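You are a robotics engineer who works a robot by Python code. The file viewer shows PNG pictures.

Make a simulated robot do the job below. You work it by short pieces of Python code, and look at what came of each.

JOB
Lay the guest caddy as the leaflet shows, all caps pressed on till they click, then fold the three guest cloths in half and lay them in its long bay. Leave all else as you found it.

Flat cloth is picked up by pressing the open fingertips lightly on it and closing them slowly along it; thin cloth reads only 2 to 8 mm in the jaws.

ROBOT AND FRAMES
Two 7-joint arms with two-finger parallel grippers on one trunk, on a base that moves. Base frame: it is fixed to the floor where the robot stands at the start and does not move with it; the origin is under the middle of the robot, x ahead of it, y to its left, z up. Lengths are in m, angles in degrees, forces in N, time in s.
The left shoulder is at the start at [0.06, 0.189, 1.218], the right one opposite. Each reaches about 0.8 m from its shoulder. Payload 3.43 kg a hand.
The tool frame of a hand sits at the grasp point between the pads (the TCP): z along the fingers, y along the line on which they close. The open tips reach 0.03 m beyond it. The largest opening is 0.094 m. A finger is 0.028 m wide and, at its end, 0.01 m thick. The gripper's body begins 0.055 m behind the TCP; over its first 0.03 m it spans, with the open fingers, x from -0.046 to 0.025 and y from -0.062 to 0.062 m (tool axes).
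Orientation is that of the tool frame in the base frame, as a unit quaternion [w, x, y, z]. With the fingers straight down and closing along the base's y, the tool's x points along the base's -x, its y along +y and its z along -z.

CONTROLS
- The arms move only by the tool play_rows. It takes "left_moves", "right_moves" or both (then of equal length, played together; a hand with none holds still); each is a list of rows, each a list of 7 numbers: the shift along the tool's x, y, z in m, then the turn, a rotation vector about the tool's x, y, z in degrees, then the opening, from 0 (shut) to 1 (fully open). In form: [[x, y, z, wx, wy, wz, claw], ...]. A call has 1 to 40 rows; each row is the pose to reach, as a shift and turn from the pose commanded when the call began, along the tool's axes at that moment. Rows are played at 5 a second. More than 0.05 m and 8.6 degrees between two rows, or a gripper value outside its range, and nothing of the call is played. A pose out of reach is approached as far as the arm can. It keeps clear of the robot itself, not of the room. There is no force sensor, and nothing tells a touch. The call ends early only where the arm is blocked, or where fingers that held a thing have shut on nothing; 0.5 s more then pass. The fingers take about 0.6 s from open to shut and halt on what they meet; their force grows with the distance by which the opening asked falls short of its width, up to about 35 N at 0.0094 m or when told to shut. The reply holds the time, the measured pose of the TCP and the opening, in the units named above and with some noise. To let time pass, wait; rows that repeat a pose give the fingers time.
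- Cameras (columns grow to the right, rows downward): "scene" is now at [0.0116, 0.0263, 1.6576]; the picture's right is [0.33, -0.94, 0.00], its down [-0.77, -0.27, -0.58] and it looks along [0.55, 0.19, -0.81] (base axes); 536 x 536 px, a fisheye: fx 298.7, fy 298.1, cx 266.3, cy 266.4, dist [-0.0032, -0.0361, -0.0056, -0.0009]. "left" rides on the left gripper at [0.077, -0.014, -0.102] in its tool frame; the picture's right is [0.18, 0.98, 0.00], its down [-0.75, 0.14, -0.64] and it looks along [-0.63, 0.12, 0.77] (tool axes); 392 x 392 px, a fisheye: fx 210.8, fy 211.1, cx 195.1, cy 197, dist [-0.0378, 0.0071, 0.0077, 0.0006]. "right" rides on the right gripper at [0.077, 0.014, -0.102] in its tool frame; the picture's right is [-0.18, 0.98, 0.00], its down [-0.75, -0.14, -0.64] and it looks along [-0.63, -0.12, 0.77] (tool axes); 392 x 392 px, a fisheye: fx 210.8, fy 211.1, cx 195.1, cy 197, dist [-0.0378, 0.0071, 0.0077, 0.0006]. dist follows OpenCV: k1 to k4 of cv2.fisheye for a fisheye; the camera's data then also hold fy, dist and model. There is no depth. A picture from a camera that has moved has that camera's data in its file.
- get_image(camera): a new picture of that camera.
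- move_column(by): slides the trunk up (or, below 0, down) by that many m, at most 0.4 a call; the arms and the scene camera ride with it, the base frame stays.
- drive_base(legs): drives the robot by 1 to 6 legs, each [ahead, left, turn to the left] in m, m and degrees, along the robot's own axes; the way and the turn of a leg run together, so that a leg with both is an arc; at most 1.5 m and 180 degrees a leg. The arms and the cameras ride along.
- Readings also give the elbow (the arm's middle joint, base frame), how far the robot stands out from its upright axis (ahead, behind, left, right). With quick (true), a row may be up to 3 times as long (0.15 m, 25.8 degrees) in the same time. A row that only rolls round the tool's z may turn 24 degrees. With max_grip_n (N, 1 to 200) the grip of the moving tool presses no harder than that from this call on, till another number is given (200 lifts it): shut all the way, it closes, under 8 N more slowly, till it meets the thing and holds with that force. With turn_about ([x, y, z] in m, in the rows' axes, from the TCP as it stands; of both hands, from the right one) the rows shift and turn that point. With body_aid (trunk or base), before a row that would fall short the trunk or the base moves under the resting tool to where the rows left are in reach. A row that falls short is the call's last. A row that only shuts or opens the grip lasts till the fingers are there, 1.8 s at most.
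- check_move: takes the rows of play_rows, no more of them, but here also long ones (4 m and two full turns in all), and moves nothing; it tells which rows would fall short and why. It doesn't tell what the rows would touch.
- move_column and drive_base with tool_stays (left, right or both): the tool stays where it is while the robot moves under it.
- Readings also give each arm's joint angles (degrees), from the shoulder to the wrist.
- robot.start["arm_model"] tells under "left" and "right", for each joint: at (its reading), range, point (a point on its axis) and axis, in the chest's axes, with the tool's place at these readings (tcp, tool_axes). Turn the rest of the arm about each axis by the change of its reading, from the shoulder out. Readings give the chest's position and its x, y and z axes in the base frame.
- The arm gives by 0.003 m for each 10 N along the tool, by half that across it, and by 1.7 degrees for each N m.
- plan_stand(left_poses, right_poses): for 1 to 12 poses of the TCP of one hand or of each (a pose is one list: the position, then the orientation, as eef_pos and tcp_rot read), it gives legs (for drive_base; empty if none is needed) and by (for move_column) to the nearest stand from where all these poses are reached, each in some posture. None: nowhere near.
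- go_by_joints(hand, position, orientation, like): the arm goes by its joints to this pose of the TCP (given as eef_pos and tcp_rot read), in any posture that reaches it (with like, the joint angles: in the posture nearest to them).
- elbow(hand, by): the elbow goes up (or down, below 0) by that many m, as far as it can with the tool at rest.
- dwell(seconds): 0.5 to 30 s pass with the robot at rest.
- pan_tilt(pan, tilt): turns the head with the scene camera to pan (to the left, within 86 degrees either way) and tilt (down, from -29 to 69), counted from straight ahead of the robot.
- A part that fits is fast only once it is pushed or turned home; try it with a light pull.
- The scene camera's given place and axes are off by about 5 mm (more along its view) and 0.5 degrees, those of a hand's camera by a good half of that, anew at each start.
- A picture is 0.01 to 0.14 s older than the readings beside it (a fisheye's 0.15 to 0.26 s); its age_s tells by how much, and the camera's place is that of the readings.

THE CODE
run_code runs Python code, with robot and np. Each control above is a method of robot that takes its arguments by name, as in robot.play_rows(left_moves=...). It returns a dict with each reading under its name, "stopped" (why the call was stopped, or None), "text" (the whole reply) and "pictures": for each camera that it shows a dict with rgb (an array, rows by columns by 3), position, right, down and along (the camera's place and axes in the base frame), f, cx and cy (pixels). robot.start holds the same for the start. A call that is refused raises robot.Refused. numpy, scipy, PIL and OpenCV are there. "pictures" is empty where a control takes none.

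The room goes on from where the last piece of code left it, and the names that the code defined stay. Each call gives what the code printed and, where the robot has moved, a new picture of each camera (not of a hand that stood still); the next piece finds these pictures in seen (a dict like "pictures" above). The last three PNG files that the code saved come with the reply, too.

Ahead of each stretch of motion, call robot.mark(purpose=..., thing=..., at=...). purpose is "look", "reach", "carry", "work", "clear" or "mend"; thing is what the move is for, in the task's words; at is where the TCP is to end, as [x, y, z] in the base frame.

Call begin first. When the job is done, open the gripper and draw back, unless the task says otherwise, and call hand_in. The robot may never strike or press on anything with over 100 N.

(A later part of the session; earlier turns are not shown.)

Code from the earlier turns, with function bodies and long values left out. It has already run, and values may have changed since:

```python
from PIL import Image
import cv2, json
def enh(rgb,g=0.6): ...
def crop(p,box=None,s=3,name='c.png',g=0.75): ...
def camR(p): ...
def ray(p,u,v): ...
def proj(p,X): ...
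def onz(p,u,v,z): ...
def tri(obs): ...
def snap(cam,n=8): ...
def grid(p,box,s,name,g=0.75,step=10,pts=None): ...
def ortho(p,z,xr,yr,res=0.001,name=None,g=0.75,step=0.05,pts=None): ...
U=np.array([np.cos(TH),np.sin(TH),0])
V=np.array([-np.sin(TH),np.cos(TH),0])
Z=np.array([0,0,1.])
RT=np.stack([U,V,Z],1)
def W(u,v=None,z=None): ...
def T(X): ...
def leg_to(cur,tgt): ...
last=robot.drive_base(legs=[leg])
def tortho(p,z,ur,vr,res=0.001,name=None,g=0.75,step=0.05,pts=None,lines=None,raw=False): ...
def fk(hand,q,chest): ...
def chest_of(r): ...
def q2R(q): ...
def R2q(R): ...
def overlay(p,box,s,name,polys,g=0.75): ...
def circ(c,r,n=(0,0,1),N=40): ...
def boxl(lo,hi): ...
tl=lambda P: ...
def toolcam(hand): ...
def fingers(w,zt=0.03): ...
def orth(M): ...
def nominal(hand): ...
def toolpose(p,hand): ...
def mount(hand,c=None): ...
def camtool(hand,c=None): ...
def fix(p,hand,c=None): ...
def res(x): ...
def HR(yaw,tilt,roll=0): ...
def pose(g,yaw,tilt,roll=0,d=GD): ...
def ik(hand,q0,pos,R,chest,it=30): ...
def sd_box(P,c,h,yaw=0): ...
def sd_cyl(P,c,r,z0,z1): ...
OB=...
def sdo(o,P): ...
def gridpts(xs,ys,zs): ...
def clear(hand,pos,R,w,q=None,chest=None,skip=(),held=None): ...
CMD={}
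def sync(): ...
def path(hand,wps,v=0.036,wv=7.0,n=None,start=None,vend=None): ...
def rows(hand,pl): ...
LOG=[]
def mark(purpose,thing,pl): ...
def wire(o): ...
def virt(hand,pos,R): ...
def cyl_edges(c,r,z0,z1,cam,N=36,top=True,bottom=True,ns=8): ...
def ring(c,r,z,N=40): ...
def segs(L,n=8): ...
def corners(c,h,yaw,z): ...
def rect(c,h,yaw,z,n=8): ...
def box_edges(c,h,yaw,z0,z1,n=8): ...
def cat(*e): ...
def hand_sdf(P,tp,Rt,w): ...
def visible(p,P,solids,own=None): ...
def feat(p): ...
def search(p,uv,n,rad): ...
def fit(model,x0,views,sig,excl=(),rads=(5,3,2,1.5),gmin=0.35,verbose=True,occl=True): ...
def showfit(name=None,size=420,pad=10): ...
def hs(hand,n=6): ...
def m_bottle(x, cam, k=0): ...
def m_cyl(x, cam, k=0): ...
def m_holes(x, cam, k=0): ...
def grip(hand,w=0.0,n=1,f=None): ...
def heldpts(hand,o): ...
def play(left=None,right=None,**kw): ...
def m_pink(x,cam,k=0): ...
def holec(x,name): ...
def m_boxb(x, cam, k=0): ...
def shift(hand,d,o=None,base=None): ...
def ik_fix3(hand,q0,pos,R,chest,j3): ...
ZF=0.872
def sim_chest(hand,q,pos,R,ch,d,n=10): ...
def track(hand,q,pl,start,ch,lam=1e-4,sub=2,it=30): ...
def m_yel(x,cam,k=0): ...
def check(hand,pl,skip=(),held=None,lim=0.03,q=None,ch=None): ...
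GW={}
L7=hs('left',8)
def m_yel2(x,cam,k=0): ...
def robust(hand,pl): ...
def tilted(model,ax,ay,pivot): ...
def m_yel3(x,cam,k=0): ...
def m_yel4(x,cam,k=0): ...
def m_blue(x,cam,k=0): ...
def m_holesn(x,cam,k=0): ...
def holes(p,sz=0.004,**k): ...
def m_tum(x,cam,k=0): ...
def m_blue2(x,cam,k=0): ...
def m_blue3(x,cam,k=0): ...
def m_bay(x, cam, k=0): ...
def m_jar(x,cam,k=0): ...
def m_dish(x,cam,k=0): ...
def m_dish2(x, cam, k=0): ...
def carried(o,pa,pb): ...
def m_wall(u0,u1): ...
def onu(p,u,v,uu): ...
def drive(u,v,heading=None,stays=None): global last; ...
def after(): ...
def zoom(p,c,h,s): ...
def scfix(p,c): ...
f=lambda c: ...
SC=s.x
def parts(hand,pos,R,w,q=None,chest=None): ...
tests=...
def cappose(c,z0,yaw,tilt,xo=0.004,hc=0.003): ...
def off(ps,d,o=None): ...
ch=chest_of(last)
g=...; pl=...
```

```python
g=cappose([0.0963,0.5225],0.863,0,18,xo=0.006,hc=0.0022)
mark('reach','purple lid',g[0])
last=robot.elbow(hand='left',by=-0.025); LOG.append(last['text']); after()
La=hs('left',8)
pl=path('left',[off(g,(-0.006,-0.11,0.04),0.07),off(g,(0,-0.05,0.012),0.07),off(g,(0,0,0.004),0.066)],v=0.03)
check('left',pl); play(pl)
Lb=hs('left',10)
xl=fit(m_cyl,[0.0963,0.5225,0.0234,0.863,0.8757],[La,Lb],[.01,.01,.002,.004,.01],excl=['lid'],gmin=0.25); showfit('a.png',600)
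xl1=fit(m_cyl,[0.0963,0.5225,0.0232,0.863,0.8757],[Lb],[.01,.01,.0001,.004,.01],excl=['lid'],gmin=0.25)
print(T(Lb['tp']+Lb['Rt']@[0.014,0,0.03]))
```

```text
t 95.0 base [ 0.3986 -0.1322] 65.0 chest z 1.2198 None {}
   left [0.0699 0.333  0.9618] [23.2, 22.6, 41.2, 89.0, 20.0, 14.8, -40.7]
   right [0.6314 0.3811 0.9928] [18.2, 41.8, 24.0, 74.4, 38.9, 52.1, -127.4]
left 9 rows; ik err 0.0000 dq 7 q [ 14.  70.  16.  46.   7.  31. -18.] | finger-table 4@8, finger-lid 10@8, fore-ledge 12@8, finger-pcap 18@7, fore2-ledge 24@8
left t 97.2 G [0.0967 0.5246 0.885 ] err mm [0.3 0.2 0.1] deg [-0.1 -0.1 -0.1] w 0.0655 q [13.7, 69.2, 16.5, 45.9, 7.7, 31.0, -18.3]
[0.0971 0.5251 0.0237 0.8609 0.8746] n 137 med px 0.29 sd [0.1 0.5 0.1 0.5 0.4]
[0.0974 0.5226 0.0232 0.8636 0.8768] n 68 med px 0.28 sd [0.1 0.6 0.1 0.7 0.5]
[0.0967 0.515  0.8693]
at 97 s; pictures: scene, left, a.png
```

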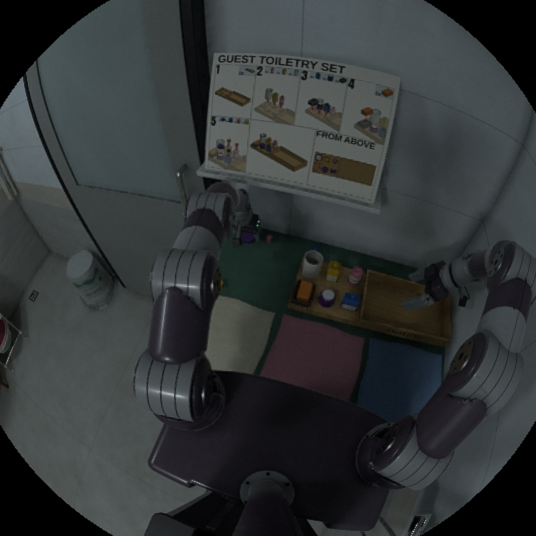

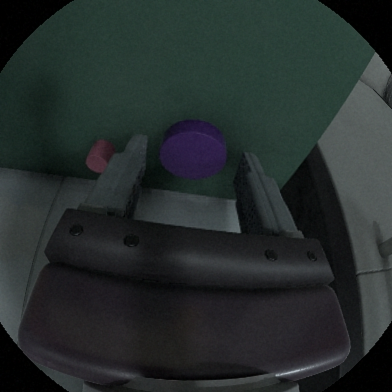

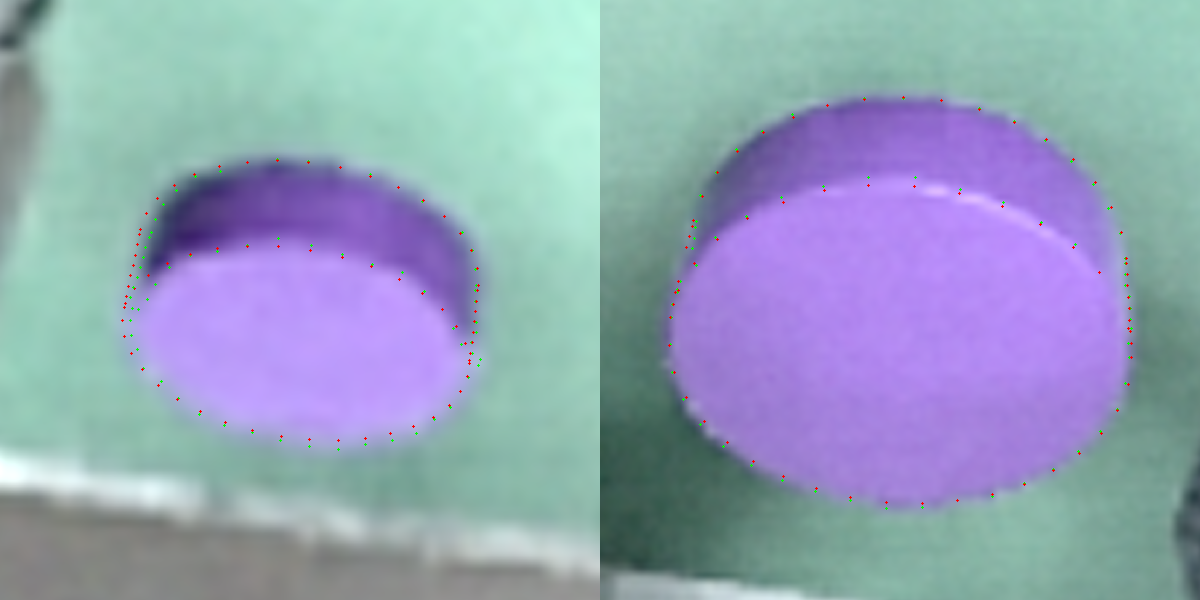

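```python
play([shift('left',(0.0006,0.001,-0.005),0.057),shift('left',(0.0006,0.001,-0.005),0.0)],max_grip_n=30); GW['left']=last['left_gripper_width']
Lc=hs('left',12)
rl=(GW['left']+0.0012)/2
xl1=fit(m_cyl,[0.097,0.523,rl,0.863,0.8762],[Lc],[.01,.01,.0001,.004,.01],excl=['lid'],gmin=0.25); showfit('a.png',600)
print(T(Lc['tp']+Lc['Rt']@[0.014,0,0.03]))
OB['lid'].update(c=list(xl1[:2]),z=list(xl1[3:5])); held=heldpts('left',OB['lid'])
g2=cappose([0.4068,0.3455],0.9225+0.008,-40,18,xo=0.006,hc=0.002)
pl=path('left',[shift('left',(0,-0.015,0.006),0),shift('left',(0.005,-0.09,0.022),0),(*pose((0.19,0.365,0.945),-15,18),0),(*pose((0.33,0.335,0.965),-34,18),0),(*g2,0)],v=0.034)
check('left',pl,skip=['lid'],held=held); robust('left',pl)
```

```text
left t 98.6 G [0.0965 0.5257 0.8804] err mm [-0.4  0.2  0.5] deg [ 0.1 -0.  -0.1] w 0.0459 q [13.6, 70.2, 16.3, 45.2, 7.6, 30.6, -18.3]
[0.0967 0.52   0.0236 0.8649 0.8778] n 51 med px 0.21 sd [0.1 0.6 0.1 0.7 0.6]
[0.0965 0.5161 0.8646]
left 15 rows; ik err 0.0001 dq 9 q [-22.  28.  41.  83.  27.  11. -42.] | finger-table 6@0, held-table 6@0, finger-blue 9@14, finger-jar 12@14, held-jar 12@14, fore-ledge 15@0, finger-bneck 23@14, held-blue 26@14, finger-soap 26@13, held-soap 29@13, finger-pcap 29@0
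  robust [([42.0, 26.0, 12.0], np.float64(0.0003), 9), ([42.0, 26.0, 12.0], np.float64(0.0003), 9), ([42.0, 26.0, 12.0], np.float64(0.0005), 9)]
at 99 s; pictures: scene, left, a.png
```

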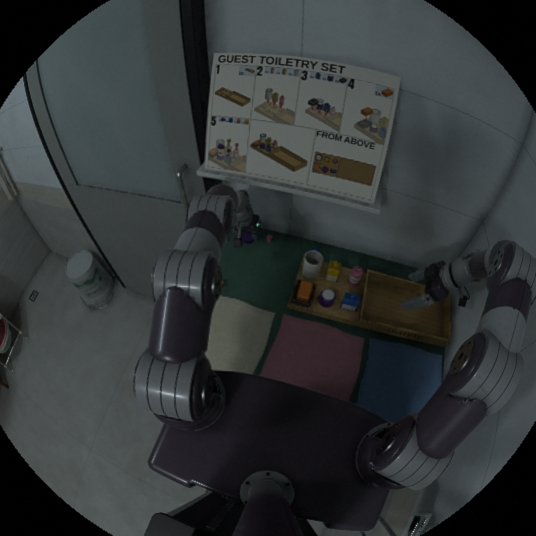

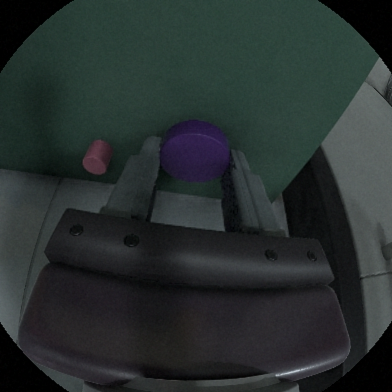

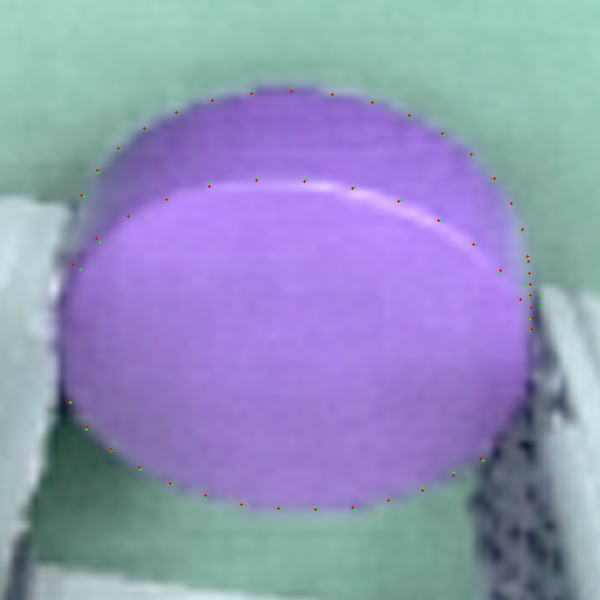

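```python
xl2=fit(m_cyl,[0.0967,0.5225,0.0234,0.8627,0.876],[Lc],[.01,.01,.002,.0001,.001],excl=['lid'],gmin=0.25)
mark('carry','purple lid',pl); play(pl)
Ld=hs('left',14); Rd=hs('right',16); Rd['hands'].append(Ld['hands'][0])
def carry_pt(P,pa,pb): return T(((W(P)-pa['tp'])@pa['Rt'])@pb['Rt'].T+pb['tp'])
cl=carry_pt([xl2[0],xl2[1],xl2[3]],Lc,Ld); print('lid by kinematics',cl)
OB['lid'].update(c=list(cl[:2]),z=[cl[2],cl[2]+0.0132])
xh=holes(Ld); a=showfit(size=600); print(holec(xh,'jar'))
def m_jar2(x,cam,k=0):
    P,D=cyl_edges(x[:2],0.0232,x[2],x[2]+0.038,cam,top=False,bottom=False)
    return (*cat((P,D),ring(x[:2],0.017,x[2]+0.0483,60)),[])
xj=fit(m_jar2,[*holec(xh,'jar'),xh[3]-0.018],[Ld],[.005,.005,.001],excl=['jar'],rads=(3,2,1.5))
b=overlay(Ld,(140,85,250,195),600/110,None,[(w,(255,0,0)) for w in wire(OB['lid'])]+[(W(circ([*xj[:2],xj[2]+0.0483],0.017)),(0,255,0)),(W(circ([*xj[:2],xj[2]+0.038],0.0232)),(0,255,0))])
Image.fromarray(np.concatenate([a,b[:600]],1)).save('a.png')
crop(Rd,(200,150,290,240),10,'b.png')
```

```text
[0.0964 0.5222 0.0241 0.8627 0.8758] n 48 med px 0.18 sd [0.1 0.3 0.1 0.1 0.3]
left t 102.7 G [0.4067 0.3472 0.9479] err mm [-1.4  0.2 -0.4] deg [-0.1 -0.1 -0. ] w 0.0459 q [-21.4, 26.8, 43.4, 81.3, 25.8, 12.4, -41.7]
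lid by kinematics [0.4044 0.3446 0.9302]
[0.4056 0.3905 0.0038 0.8922] n 63 med px 0.16 sd [0.2 0.2 0.8 0.3]
[0.4059 0.3452]
[0.4055 0.3449 0.8742] n 8 med px 0.20 sd [0.5 0.6 1. ]
at 103 s; pictures: scene, left, a.png, b.png
```

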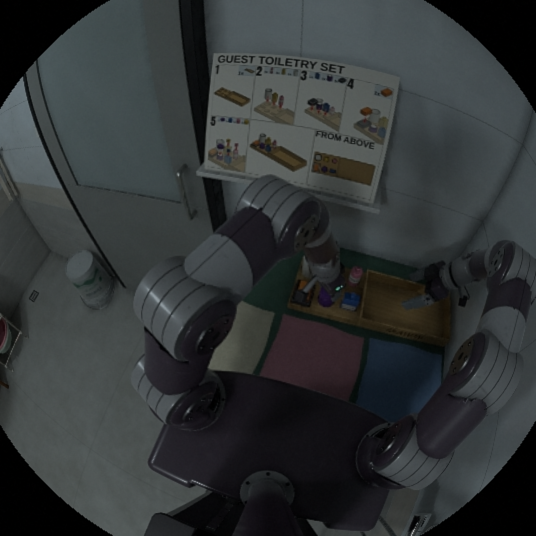

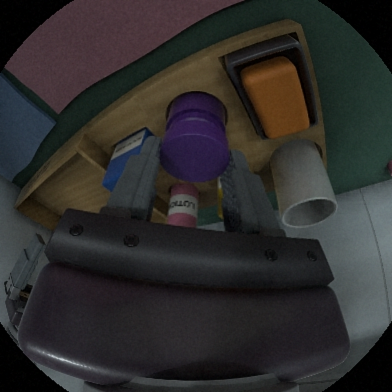

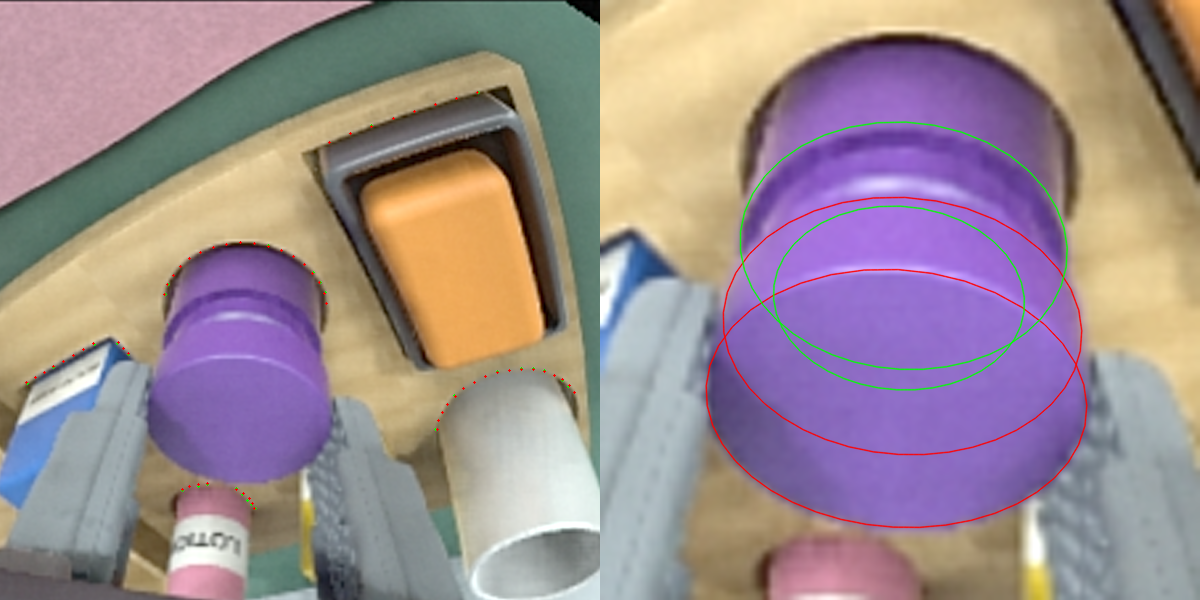

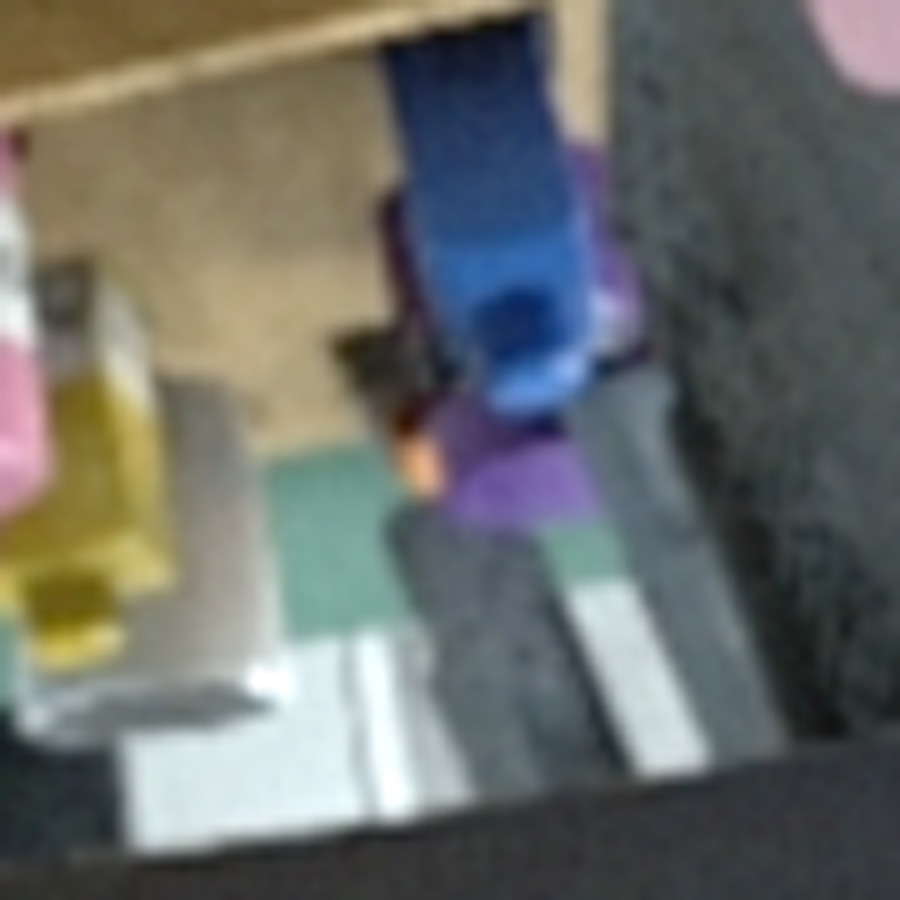

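```python
xr=holes(Rd,sz=0.0005); cr=holec(xr,'jar'); print(cr)
dl=cl[:2]-xj[:2]
a=overlay(Rd,(230,155,280,210),14,None,[(w,(0,255,0)) for w in wire(dict(c=cr,r=0.0232,z=[0.892,0.912]))]+[(w,(255,0,0)) for w in wire(dict(c=cr+dl,r=0.0237,z=[0.930,0.943]))],g=0.5)
Sd=scfix(snap('scene',12),SC)
b=overlay(Sd,(310,280,345,318),20,None,[(w,(0,255,0)) for w in wire(dict(c=[0.4068,0.3445],r=0.0232,z=[0.892,0.912]))]+[(w,(255,0,0)) for w in wire(dict(c=np.array([0.4068,0.3445])+dl,r=0.0237,z=[0.930,0.943]))],g=0.6)
Image.fromarray(np.concatenate([a[:760],b[:760]],1)).save('a.png')
crop(Ld,(150,85,240,190),9,'b.png',1.0)
```

```text
[ 0.4035  0.3903 -0.003   0.8911] n 19 med px 0.14 sd [1.4 0.4 4.1 0.5]
[0.4032 0.3451]
at 103 s; pictures: a.png, b.png
```

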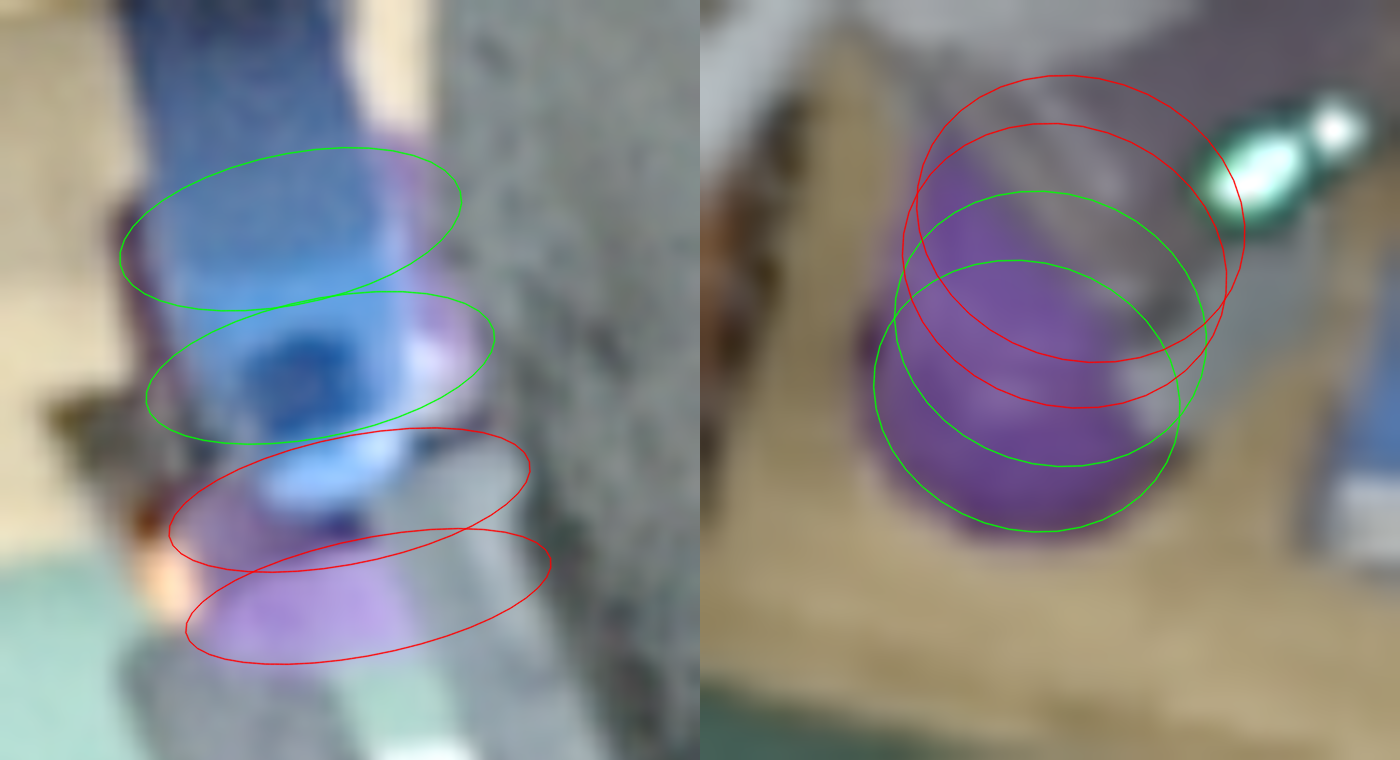

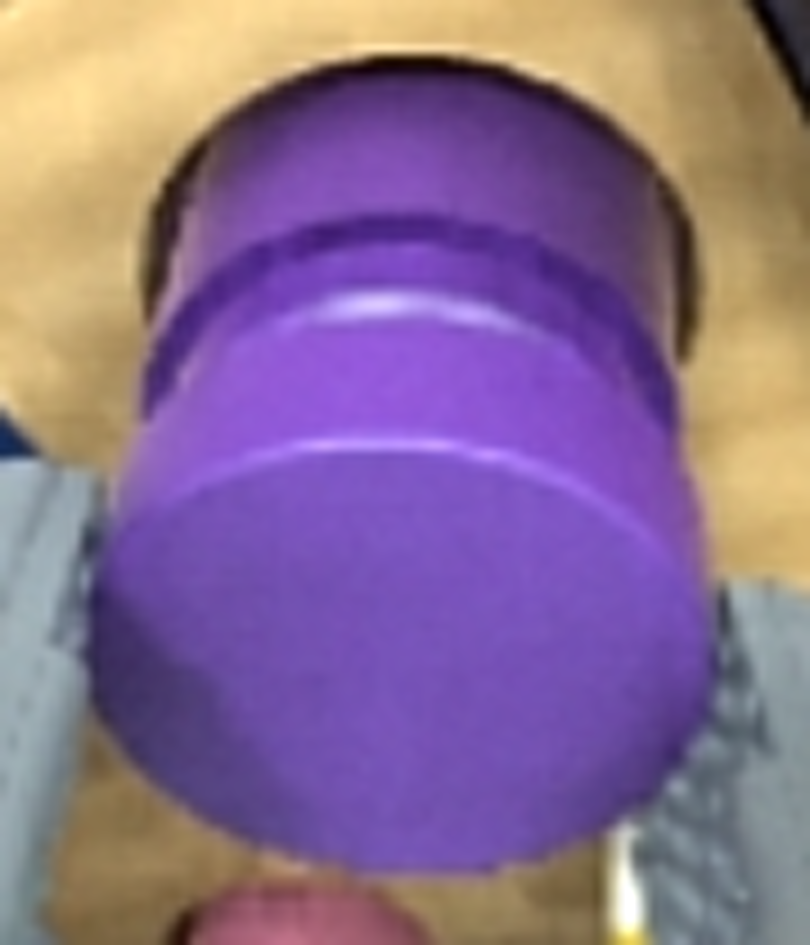

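```python
base=(CMD['left'][0].copy(),CMD['left'][1].copy())
pl=path('left',[off(base,(0.0015,0.0011,-0.004)),off(base,(0.0015,0.0011,-0.0135))],v=0.005)
mark('carry','purple lid',pl); play(pl)
Le=hs('left',10); crop(Le,(150,85,240,190),8,'a.png',1.0); print(carry_pt([xl2[0],xl2[1],xl2[3]],Lc,Le))
```

```text
left t 103.7 G [0.4088 0.3479 0.9339] err mm [-0.8 -0.2 -0.8] deg [-0.1 -0.  -0. ] w 0.0459 q [-21.6, 28.6, 44.7, 79.1, 27.4, 11.5, -43.2]
[0.4065 0.3452 0.9162]
at 104 s; pictures: scene, left, a.png
```

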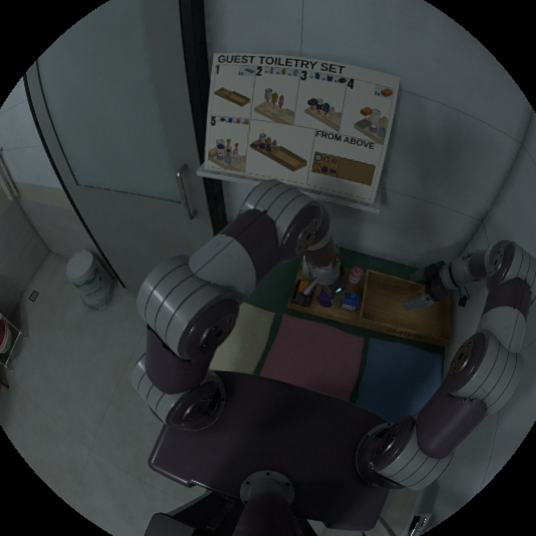

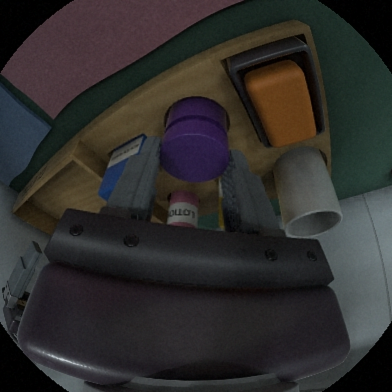

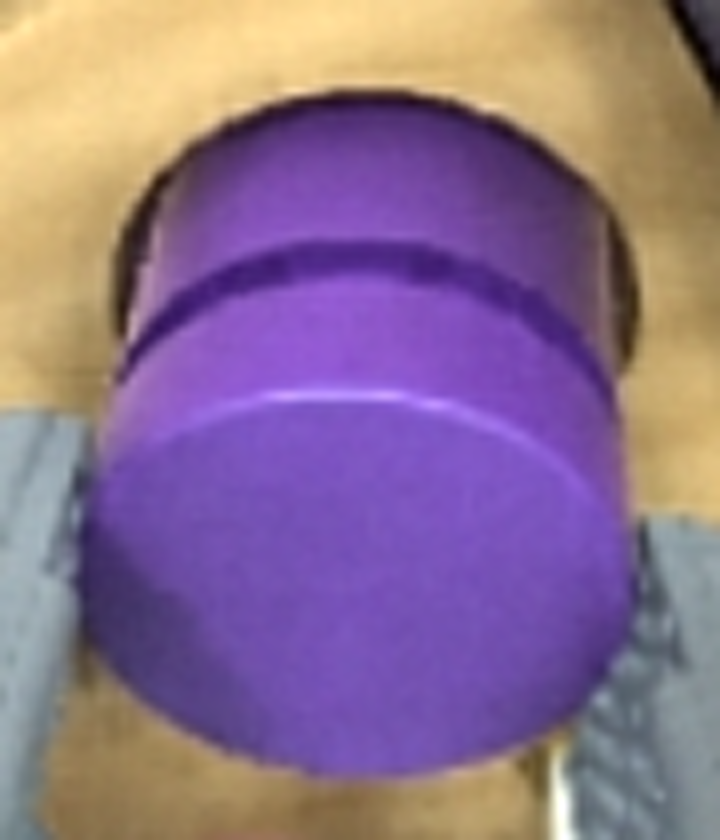

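```python
base=(CMD['left'][0].copy(),CMD['left'][1].copy())
f2=np.array([np.sin(np.radians(40)),np.cos(np.radians(40))])
pl=[off(base,(0,0,-0.003),0),off(base,(*(f2*0.0003),-0.006),0),off(base,(*(f2*0.0007),-0.009),0),off(base,(*(f2*0.001),-0.0115),0)]
mark('work','purple lid',pl); play(pl)
Lf=hs('left',10); crop(Lf,(150,85,240,190),8,'a.png',1.0); print(carry_pt([xl2[0],xl2[1],xl2[3]],Lc,Lf))
```

```text
left t 104.8 G [0.4092 0.349  0.9284] err mm [-1.   0.1  5.2] deg [-0.  -0.1  0.1] w 0.0459 q [-21.5, 29.6, 45.3, 77.6, 28.2, 11.4, -44.0]
[0.4069 0.3464 0.9108]
at 105 s; pictures: scene, left, a.png
```

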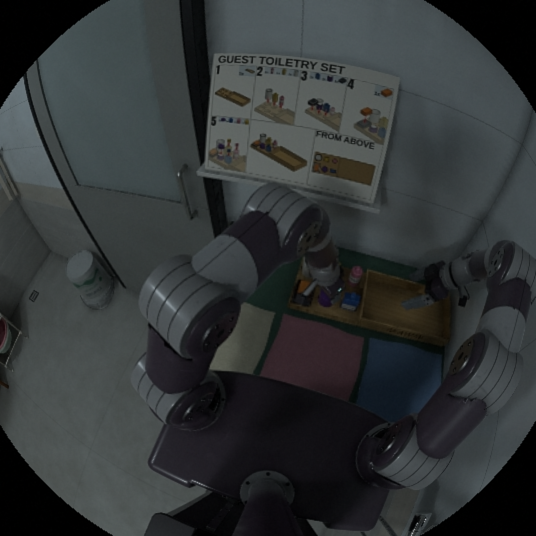

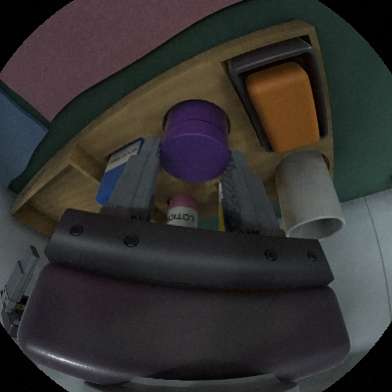

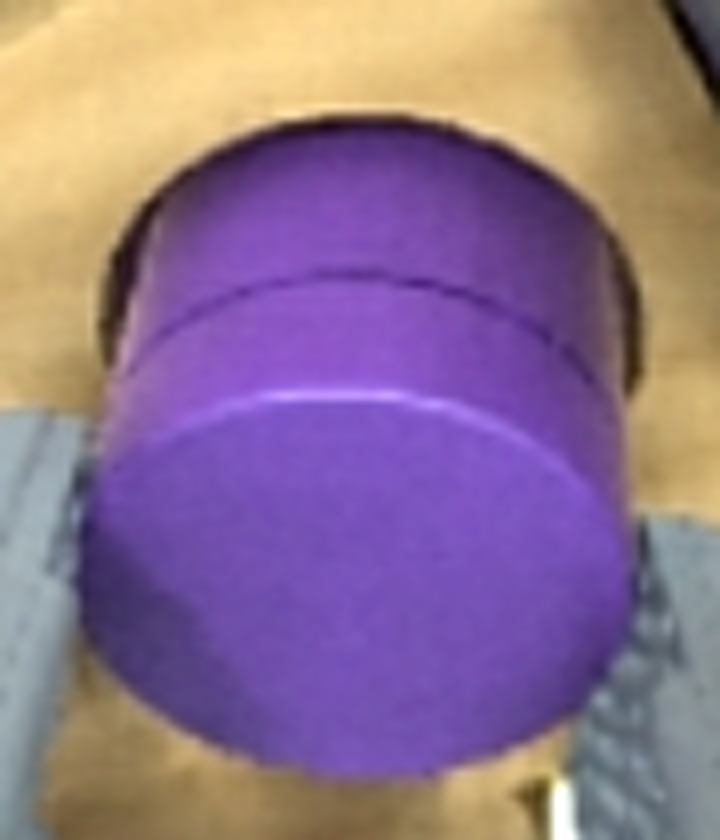

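```python
home=off((CMD['left'][0].copy(),CMD['left'][1].copy()),(*(-f2*0.001),0.006),0)
pl=[off(home,(0,0,0),0),off(home,(0,0,0.005),0)]
mark('work','purple lid',pl); play(pl)
Lg=hs('left',10)
def pair(ps,box,s,name,g=1.0):
    a=np.concatenate([enh(p['rgb'][box[1]:box[3],box[0]:box[2]],g) for p in ps],1)
    Image.fromarray(cv2.resize(a,None,fx=s,fy=s,interpolation=cv2.INTER_CUBIC)).save(name)
pair([Lf,Lg],(150,85,240,190),7,'a.png')
```

```text
left t 105.6 G [0.4079 0.3477 0.9339] err mm [-1.7 -0.4 -0.4] deg [-0.1 -0.  -0. ] w 0.0459 q [-21.5, 28.4, 45.0, 79.0, 27.5, 11.5, -43.4]
at 106 s; pictures: scene, left, a.png
```

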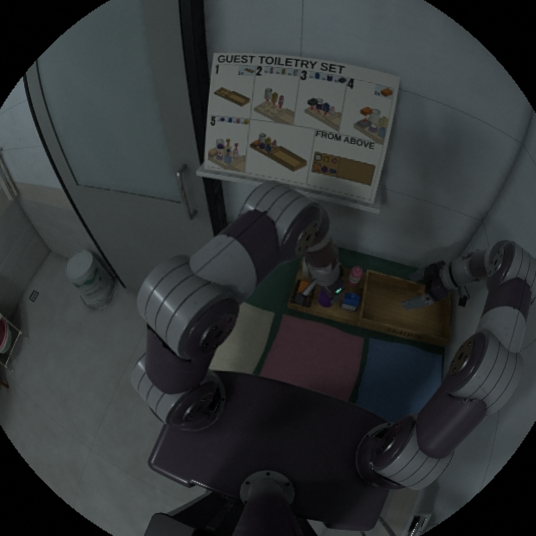

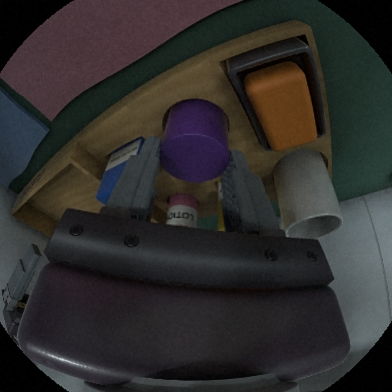

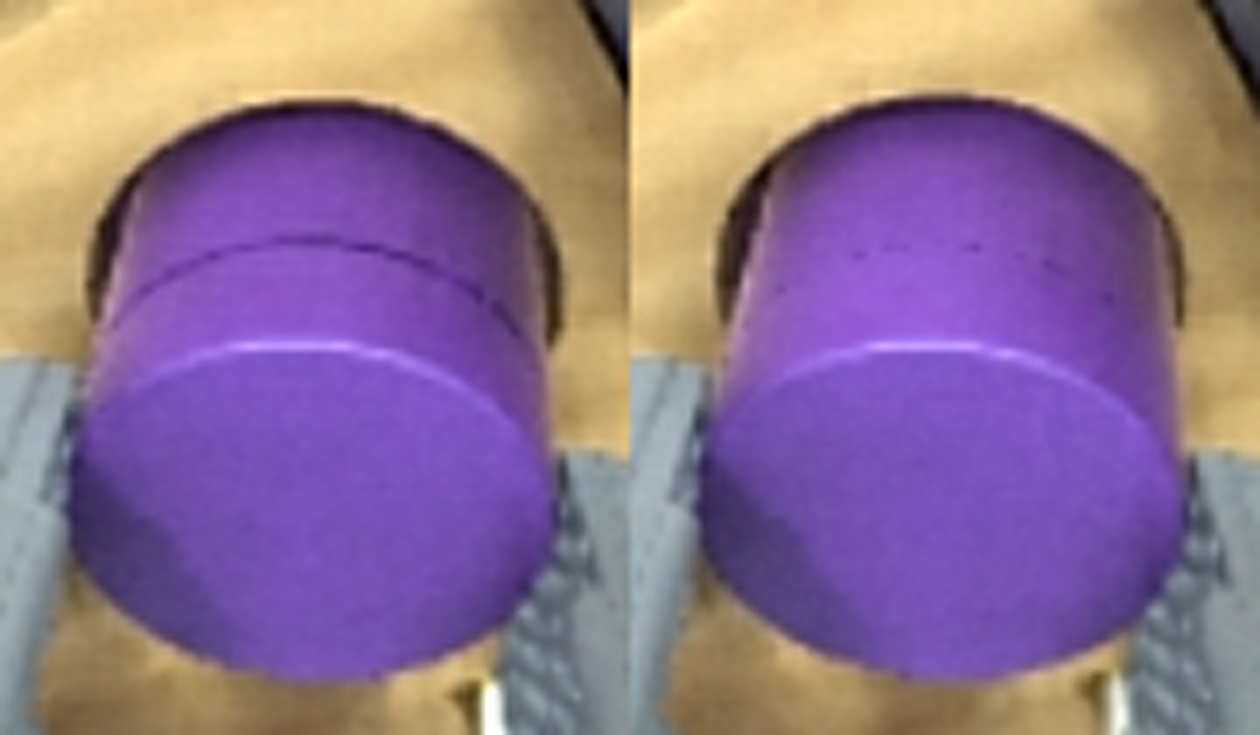

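```python
pl=[off(home,(0.0004,0.0003,0.0015),0),off(home,(0.0005,0.0004,0.0),0),off(home,(0.0005,0.0004,0.0),0.056)]
mark('clear','purple lid',pl); play(pl); GW['left']=0
del OB['lid']; OB['jar'].update(z=[ZF,0.926]); OB['jar']['r']=0.0235
for yaw,tilt in((-34,28),(-36,26),(-38,30),(-32,26)):
    g=cappose([0.3315,0.533],0.8625,yaw,tilt,xo=0.004,hc=0.003); f2=np.array([-np.sin(np.radians(yaw)),np.cos(np.radians(yaw))])
    pl=path('left',[shift('left',(-0.008,-0.008,0.035),0.056),(*pose((0.31,0.33,0.975),-38,20),0.05),(*pose((0.225,0.40,0.945),-38,tilt),0.042),off(g,(-0.072,-0.03,0.028),0.04),off(g,(-0.022,-0.012,0.022),0.038),off(g,(-0.002,-0.002,0.006),0.038)],v=0.034)
    print(yaw,tilt); check('left',pl)
    d=clear('left',*g,0.038,skip=['table','bcap']); print('   at grasp',', '.join('%s-%s %.0f'%(k[0],k[1],v*1000) for k,v in sorted(d.items(),key=lambda a:a[1])[:5]))
```

```text
left t 106.5 G [0.4094 0.3485 0.9289] err mm [-0.7  0.  -0.3] deg [-0.2  0.   0. ] w 0.056 q [-21.7, 29.3, 45.1, 78.3, 27.7, 11.3, -43.4]
-34 28
left 15 rows; ik err 0.0000 dq 10 q [ -5.  61.  34.  38.  32.  24. -54.] | body-tumbler -8@14, finger-table 7@14, finger-tumbler 7@13, finger-bcap 8@13, finger-blue 8@0, finger-block 9@12, finger-jar 9@0, wrist-tumbler 17@14, body-wall 20@14, finger-wall 21@14, cam-tumbler 21@14, fore-ledge 22@12, finger-bneck 22@0, finger-soap 28@0
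   at grasp body-tumbler -6, finger-tumbler 11, finger-block 12, wrist-tumbler 12, body-wall 18
-36 26
left 15 rows; ik err 0.0000 dq 10 q [ -5.  63.  32.  37.  28.  28. -52.] | body-tumbler -6@14, finger-table 7@14, finger-bcap 8@13, finger-blue 8@0, finger-block 9@12, finger-jar 9@0, finger-tumbler 10@13, fore-ledge 15@12, body-wall 16@14, wrist-tumbler 20@14, finger-wall 20@14, finger-bneck 22@0, cam-tumbler 23@14, finger-soap 28@0
   at grasp body-tumbler -4, finger-block 12, finger-tumbler 13, body-wall 14, wrist-tumbler 15
-38 30
left 15 rows; ik err 0.0001 dq 11 q [ -4.  60.  38.  35.  38.  26. -64.] | body-tumbler -9@14, finger-table 7@14, finger-blue 8@0, finger-block 8@12, finger-bcap 8@14, finger-tumbler 8@13, finger-jar 9@0, wrist-tumbler 18@14, body-wall 20@14, finger-wall 20@14, finger-bneck 22@0, fore-ledge 26@12, finger-soap 28@0, cam-tumbler 30@14
   at grasp body-tumbler -7, finger-tumbler 10, finger-block 10, wrist-tumbler 13, body-wall 18
-32 26
left 15 rows; ik err 0.0000 dq 10 q [ -6.  63.  31.  40.  26.  25. -46.] | body-tumbler -5@14, finger-table 7@14, finger-bcap 7@13, finger-blue 8@0, finger-tumbler 8@13, finger-jar 9@0, finger-block 10@12, fore-ledge 16@12, cam-tumbler 16@14, wrist-tumbler 18@14, body-wall 19@14, finger-wall 21@14, finger-bneck 22@0, finger-soap 28@0
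   at grasp body-tumbler -3, finger-tumbler 13, cam-tumbler 13, wrist-tumbler 13, finger-block 13
at 107 s; pictures: scene, left
```

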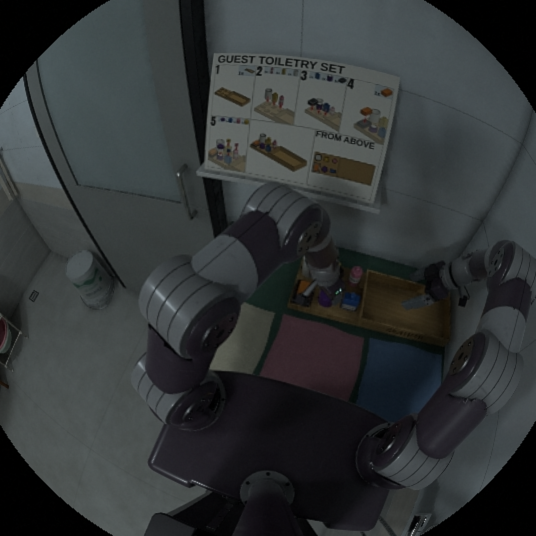

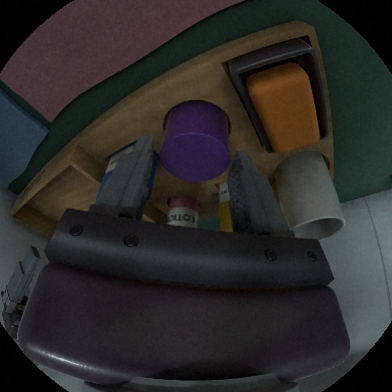

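```python
ch=chest_of(last); res_=[]
keep=['tumbler','yellow','yneck','block','wall','ledge','pink','pneck']; skip=[n for n in OB if n not in keep]
for yaw in range(-90,61,10):
  row=[]
  for tilt in (8,12,16,20,25,30,36,44):
    best=(-1,)
    for xo in(-0.005,0,0.005):
        g=cappose([0.3315,0.533],0.8625,yaw,tilt,xo=xo,hc=0.004); d=clear('left',*g,0.034,skip=skip); m=min(d.values())
        if m>best[0]: best=(m,xo,min(d,key=d.get))
    row.append('%3.0f'%(best[0]*1000)); res_.append((best[0],yaw,tilt,best[1],best[2]))
  print(yaw,' '.join(row))
for m,yaw,tilt,xo,k in sorted(res_,reverse=True)[:10]:
    g=cappose([0.3315,0.533],0.8625,yaw,tilt,xo=xo,hc=0.004); q,e=ik_fix3('left',[0,60,25,40,20,30,yaw],*g,ch,22); d=clear('left',*g,0.034,q,ch,skip=skip)
    print(yaw,tilt,xo,'e %.3f'%e,q.round(),', '.join('%s-%s %.0f'%(k[0],k[1],v*1000) for k,v in sorted(d.items(),key=lambda a:a[1])[:5]))
```

```text
-90  -1  -1  -1  -1  -1  -1  -1  -1
-80  -5  -3  -2  -1   1   2   4   6
-70  -7  -5  -3  -0   3   5   9   9
-60  -8  -5  -1   2   6   8   9   7
-50  -7  -3   1   2   2   2   2   2
-40  -5   0   2   2  -3  -6  -9  -9
-30  -0   5   6   3  -1  -6 -13 -21
-20   5   9   4  -0  -1  -5 -13 -22
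-10  12   9   3  -5 -10  -6  -8 -19
0  15   9   3  -5 -12  -8  -9 -19
10  12   9   3  -3  -5  -5  -8 -19
20   5   9   5  -2  -5 -10 -12 -19
30  -0   5  -0  -9 -18 -16 -17 -22
40  -5   0   2  -3  -9 -14 -13 -17
50  -7  -3  -1  -1  -2  -6  -7 -16
60  -8  -5  -1   2   5   5   4  -3
0 8 -0.005 e 0.038 [-11.  82.  22.   7.  -2.  55.  13.] cam-tumbler 15, body-wall 20, fore-ledge 27, finger-block 28, wrist-tumbler 28
10 8 -0.005 e 0.042 [-11.  81.  22.   9.  -3.  55.  24.] body-wall 12, cam-tumbler 15, finger-block 23, cam-yneck 26, fore-ledge 26
-10 8 -0.005 e 0.037 [-10.  82.  22.   7.  -0.  55.   2.] body-wall 12, cam-tumbler 15, finger-block 23, body-tumbler 26, fore-ledge 28
-70 44 0.005 e 0.003 [   4.   83.   22.   19.   54.   55. -105.] finger-block 9, body-wall 11, finger-wall 18, body-tumbler 19, finger-tumbler 34
-60 36 0.005 e 0.000 [  1.  73.  22.  36.  51.  41. -97.] finger-block 9, body-wall 11, body-tumbler 11, finger-wall 17, fore2-ledge 25
20 12 -0.005 e 0.023 [-13.  82.  22.   7.  -8.  55.  38.] cam-yneck 9, body-wall 11, cam-tumbler 13, finger-block 17, body-tumbler 18
-20 12 -0.005 e 0.000 [ -9.  76.  22.  21.   3.  49. -11.] cam-tumbler 9, body-wall 11, body-tumbler 15, finger-block 17, fore-ledge 18
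10 12 -0.005 e 0.000 [-12.  78.  22.  17.  -6.  52.  27.] cam-tumbler 9, body-wall 18, body-tumbler 21, finger-block 21, cam-yneck 22
0 12 -0.005 e 0.000 [-11.  76.  22.  21.  -3.  49.  14.] cam-tumbler 9, fore-ledge 20, body-tumbler 22, wrist-tumbler 22, fore2-ledge 25
-10 12 -0.005 e 0.000 [-10.  76.  22.  22.  -0.  48.   2.] cam-tumbler 9, fore-ledge 18, body-wall 18, body-tumbler 19, finger-block 21
at 107 s; pictures: none, as the robot has not moved
```

```python
for yaw,tilt,xo in((-60,36,0.007),(-64,38,0.007),(-62,40,0.008),(-66,40,0.008)):
    g=cappose([0.3315,0.533],0.8625,yaw,tilt,xo=xo,hc=0.0035); f2=np.array([-np.sin(np.radians(yaw)),np.cos(np.radians(yaw))])
    pl=path('left',[shift('left',(-0.008,-0.008,0.035),0.056),(*pose((0.31,0.33,0.975),-44,22),0.05),(*pose((0.215,0.40,0.945),-54,30),0.04),off(g,(-0.088,-0.045,0.022),0.036),off(g,(*(-f2*0.035),0.008),0.036),off(g,(*(-f2*0.004),0.004),0.036)],v=0.034)
    print(yaw,tilt); check('left',pl); robust('left',pl)
    d=clear('left',*g,0.036,skip=['table','bcap']); print('   at grasp',', '.join('%s-%s %.0f'%(k[0],k[1],v*1000) for k,v in sorted(d.items(),key=lambda a:a[1])[:5]))
```

```text
-60 36
left 15 rows; ik err 0.0001 dq 15 q [  1.  70.  35.  21.  47.  44. -91.] | finger-block 1@12, finger-table 5@14, finger-bcap 7@14, finger-blue 8@0, finger-jar 10@0, body-tumbler 11@14, body-wall 12@14, finger-wall 17@14, finger-bneck 22@0, finger-tumbler 26@13, finger-soap 28@0
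  robust [([35.0, 47.0, 44.0], np.float64(0.0002), 15), ([35.0, 47.0, 44.0], np.float64(0.0003), 15), ([35.0, 47.0, 44.0], np.float64(0.0006), 15)]
   at grasp finger-block 9, body-wall 10, body-tumbler 11, finger-wall 15, finger-tumbler 26
-64 38
left 15 rows; ik err 0.0001 dq 15 q [  2.  73.  33.  18.  48.  49. -96.] | finger-block 3@12, finger-table 5@14, finger-bcap 7@14, finger-blue 8@0, finger-jar 10@0, body-wall 11@14, body-tumbler 14@14, finger-wall 17@14, finger-bneck 22@0, finger-soap 28@0, finger-tumbler 29@14
  robust [([33.0, 48.0, 48.0], np.float64(0.0002), 15), ([33.0, 48.0, 48.0], np.float64(0.0003), 15), ([32.0, 48.0, 48.0], np.float64(0.0006), 15)]
   at grasp finger-block 9, body-wall 10, body-tumbler 14, finger-wall 16, finger-tumbler 29
-62 40
left 15 rows; ik err 0.0001 dq 15 q [  3.  71.  36.  19.  52.  47. -98.] | finger-block 2@12, finger-table 5@14, finger-bcap 7@14, finger-blue 8@0, finger-jar 10@0, body-tumbler 13@14, body-wall 14@14, finger-wall 17@14, finger-bneck 22@0, finger-tumbler 28@13, finger-soap 28@0
  robust [([36.0, 52.0, 47.0], np.float64(0.0002), 15), ([36.0, 52.0, 47.0], np.float64(0.0003), 15), ([36.0, 53.0, 46.0], np.float64(0.0006), 15)]
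   at grasp finger-block 8, body-wall 12, body-tumbler 12, finger-wall 15, finger-tumbler 28
-66 40
left 15 rows; ik err 0.0001 dq 15 q [  3.  76.  31.  17.  50.  51. -98.] | finger-block 5@12, finger-table 5@14, finger-bcap 7@14, finger-blue 8@0, finger-jar 10@0, body-wall 11@14, body-tumbler 16@14, finger-wall 17@14, finger-bneck 22@0, finger-soap 28@0
  robust [([31.0, 50.0, 51.0], np.float64(0.0002), 15), ([31.0, 50.0, 51.0], np.float64(0.0003), 15), ([31.0, 50.0, 51.0], np.float64(0.0006), 15)]
   at grasp finger-block 9, body-wall 10, body-tumbler 15, finger-wall 16, finger-tumbler 30
at 107 s; pictures: none, as the robot has not moved
```

```python
yaw,tilt=-63,38
g=cappose([0.3315,0.533],0.8625,yaw,tilt,xo=0.007,hc=0.0035); f2=np.array([-np.sin(np.radians(yaw)),np.cos(np.radians(yaw))])
pl=path('left',[shift('left',(-0.008,-0.008,0.035),0.056),(*pose((0.31,0.33,0.975),-44,22),0.05),(*pose((0.212,0.405,0.945),-54,30),0.04),off(g,(-0.088,-0.035,0.026),0.034),off(g,(-0.04,-0.009,0.02),0.034),off(g,(-0.012,-0.003,0.012),0.034)],v=0.034)
q=check('left',pl)
def minclear(hand,pl,skip=(),held=None,first=2):
    ch=chest_of(last); q=np.array(last[hand+'_joint angles']); m=1
    for i,(p,R,o) in enumerate(pl):
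        q,e=ik(hand,q,p,R,ch)
        if i>=first: m=min(m,min(clear(hand,p,R,max(o,GW.get(hand,0)),q,ch,skip,held).values()))
    return m
if minclear('left',pl,skip=['table','bcap'])>0.008:
    mark('reach','blue cap',pl); play(pl)
    La=hs('left',12)
    xc=fit(m_cyl,[0.3315,0.533,0.0107,0.8625,0.880],[La,L7],[.01,.01,.002,.004,.01],excl=['bcap'],gmin=0.25,occl=False); showfit('a.png',500)
    xc1=fit(m_cyl,[0.3315,0.533,0.0107,0.8625,0.880],[La],[.01,.01,.0001,.004,.01],excl=['bcap'],gmin=0.25)
    fit(m_wall(0.25,0.6),[0.581,0.002],[La],[.01,.005],rads=(5,3,2),gmin=0.5)
```

```text
left 15 rows; ik err 0.0001 dq 15 q [  3.  70.  35.  20.  49.  48. -96.] | finger-bcap 7@14, finger-blue 8@0, finger-jar 10@0, finger-block 10@13, finger-table 13@14, body-wall 13@14, body-tumbler 18@14, finger-wall 20@14, finger-bneck 22@0, finger-soap 28@0
left t 110.0 G [0.3166 0.5295 0.8961] err mm [-1.2  0.4  0.1] deg [-0.  -0.   0.1] w 0.0338 q [3.1, 69.1, 35.7, 20.5, 48.8, 47.8, -96.4]
[0.3308 0.5325 0.0105 0.8632 0.8809] n 123 med px 0.37 sd [0.3 0.3 0.1 0.3 0.2]
[0.3362 0.536  0.0107 0.8598 0.8786] n 68 med px 0.17 sd [1.6 0.9 0.1 1.1 0.8]
[0.5815 0.007 ] n 20 med px 0.13 sd [0.3 2.9]
at 110 s; pictures: scene, left, a.png
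```

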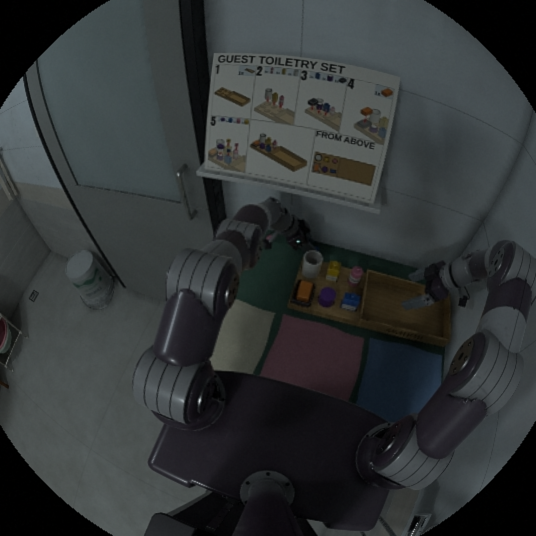

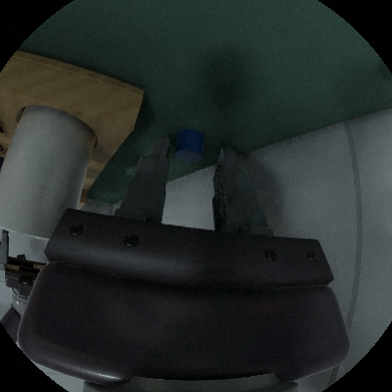

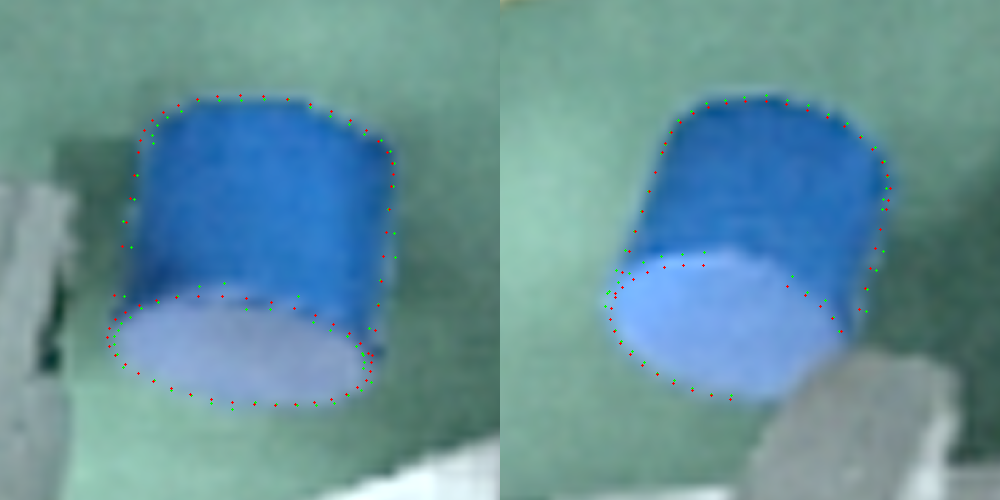

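```python
g=cappose([0.3326,0.5332],0.8625,yaw,tilt,xo=0.007,hc=0.0035)
pl=path('left',[off(g,(-0.003,-0.001,0.004),0.034),(*g,0.031)],v=0.008)
check('left',pl)
mark('reach','blue cap',pl); play(pl)
Lb=hs('left',14)
xc=fit(m_cyl,[0.3315,0.533,0.0105,0.8625,0.880],[La,Lb],[.01,.01,.002,.004,.01],excl=['bcap'],gmin=0.25,occl=False); a=showfit(size=450)
xc1=fit(m_cyl,[0.3315,0.533,0.0105,0.8625,0.880],[Lb],[.01,.01,.002,.0001,.01],excl=['bcap'],gmin=0.25,occl=False)
grip('left',0,1,f=30); GW['left']=last['left_gripper_width']
Lc=hs('left',14)
pair([Lb,Lc],(160,120,230,185),9,'a.png',0.7)
print(T(Lc['tp']+Lc['Rt']@[0.014,0,0.03]))
```

```text
left 4 rows; ik err 0.0001 dq 1 q [  2.  74.  32.  19.  49.  47. -95.] | finger-table 1@3, finger-bcap 5@3, body-wall 10@3, finger-block 11@1, body-tumbler 13@3, finger-wall 18@2
left t 112.2 G [0.3304 0.5325 0.8842] err mm [-0.5  0.2  0.2] deg [-0.1 -0.   0.1] w 0.0308 q [1.6, 73.2, 32.6, 19.1, 48.6, 47.1, -94.8]
[0.3469 0.5424 0.0116 0.8523 0.873 ] n 134 med px 0.27 sd [2.4 1.5 0.2 1.5 1.1]
[0.3301 0.5318 0.0102 0.8625 0.8805] n 69 med px 0.20 sd [0.3 0.2 0.1 0.1 0.2]
left t 113.2 G [0.3299 0.5321 0.8845] err mm [-1.  -0.2  0.5] deg [-0.3  0.1  0.1] w 0.0211 q [1.6, 73.1, 32.6, 19.3, 48.3, 47.2, -94.6]
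[0.3267 0.5304 0.8665]
at 113 s; pictures: scene, left, a.png
```

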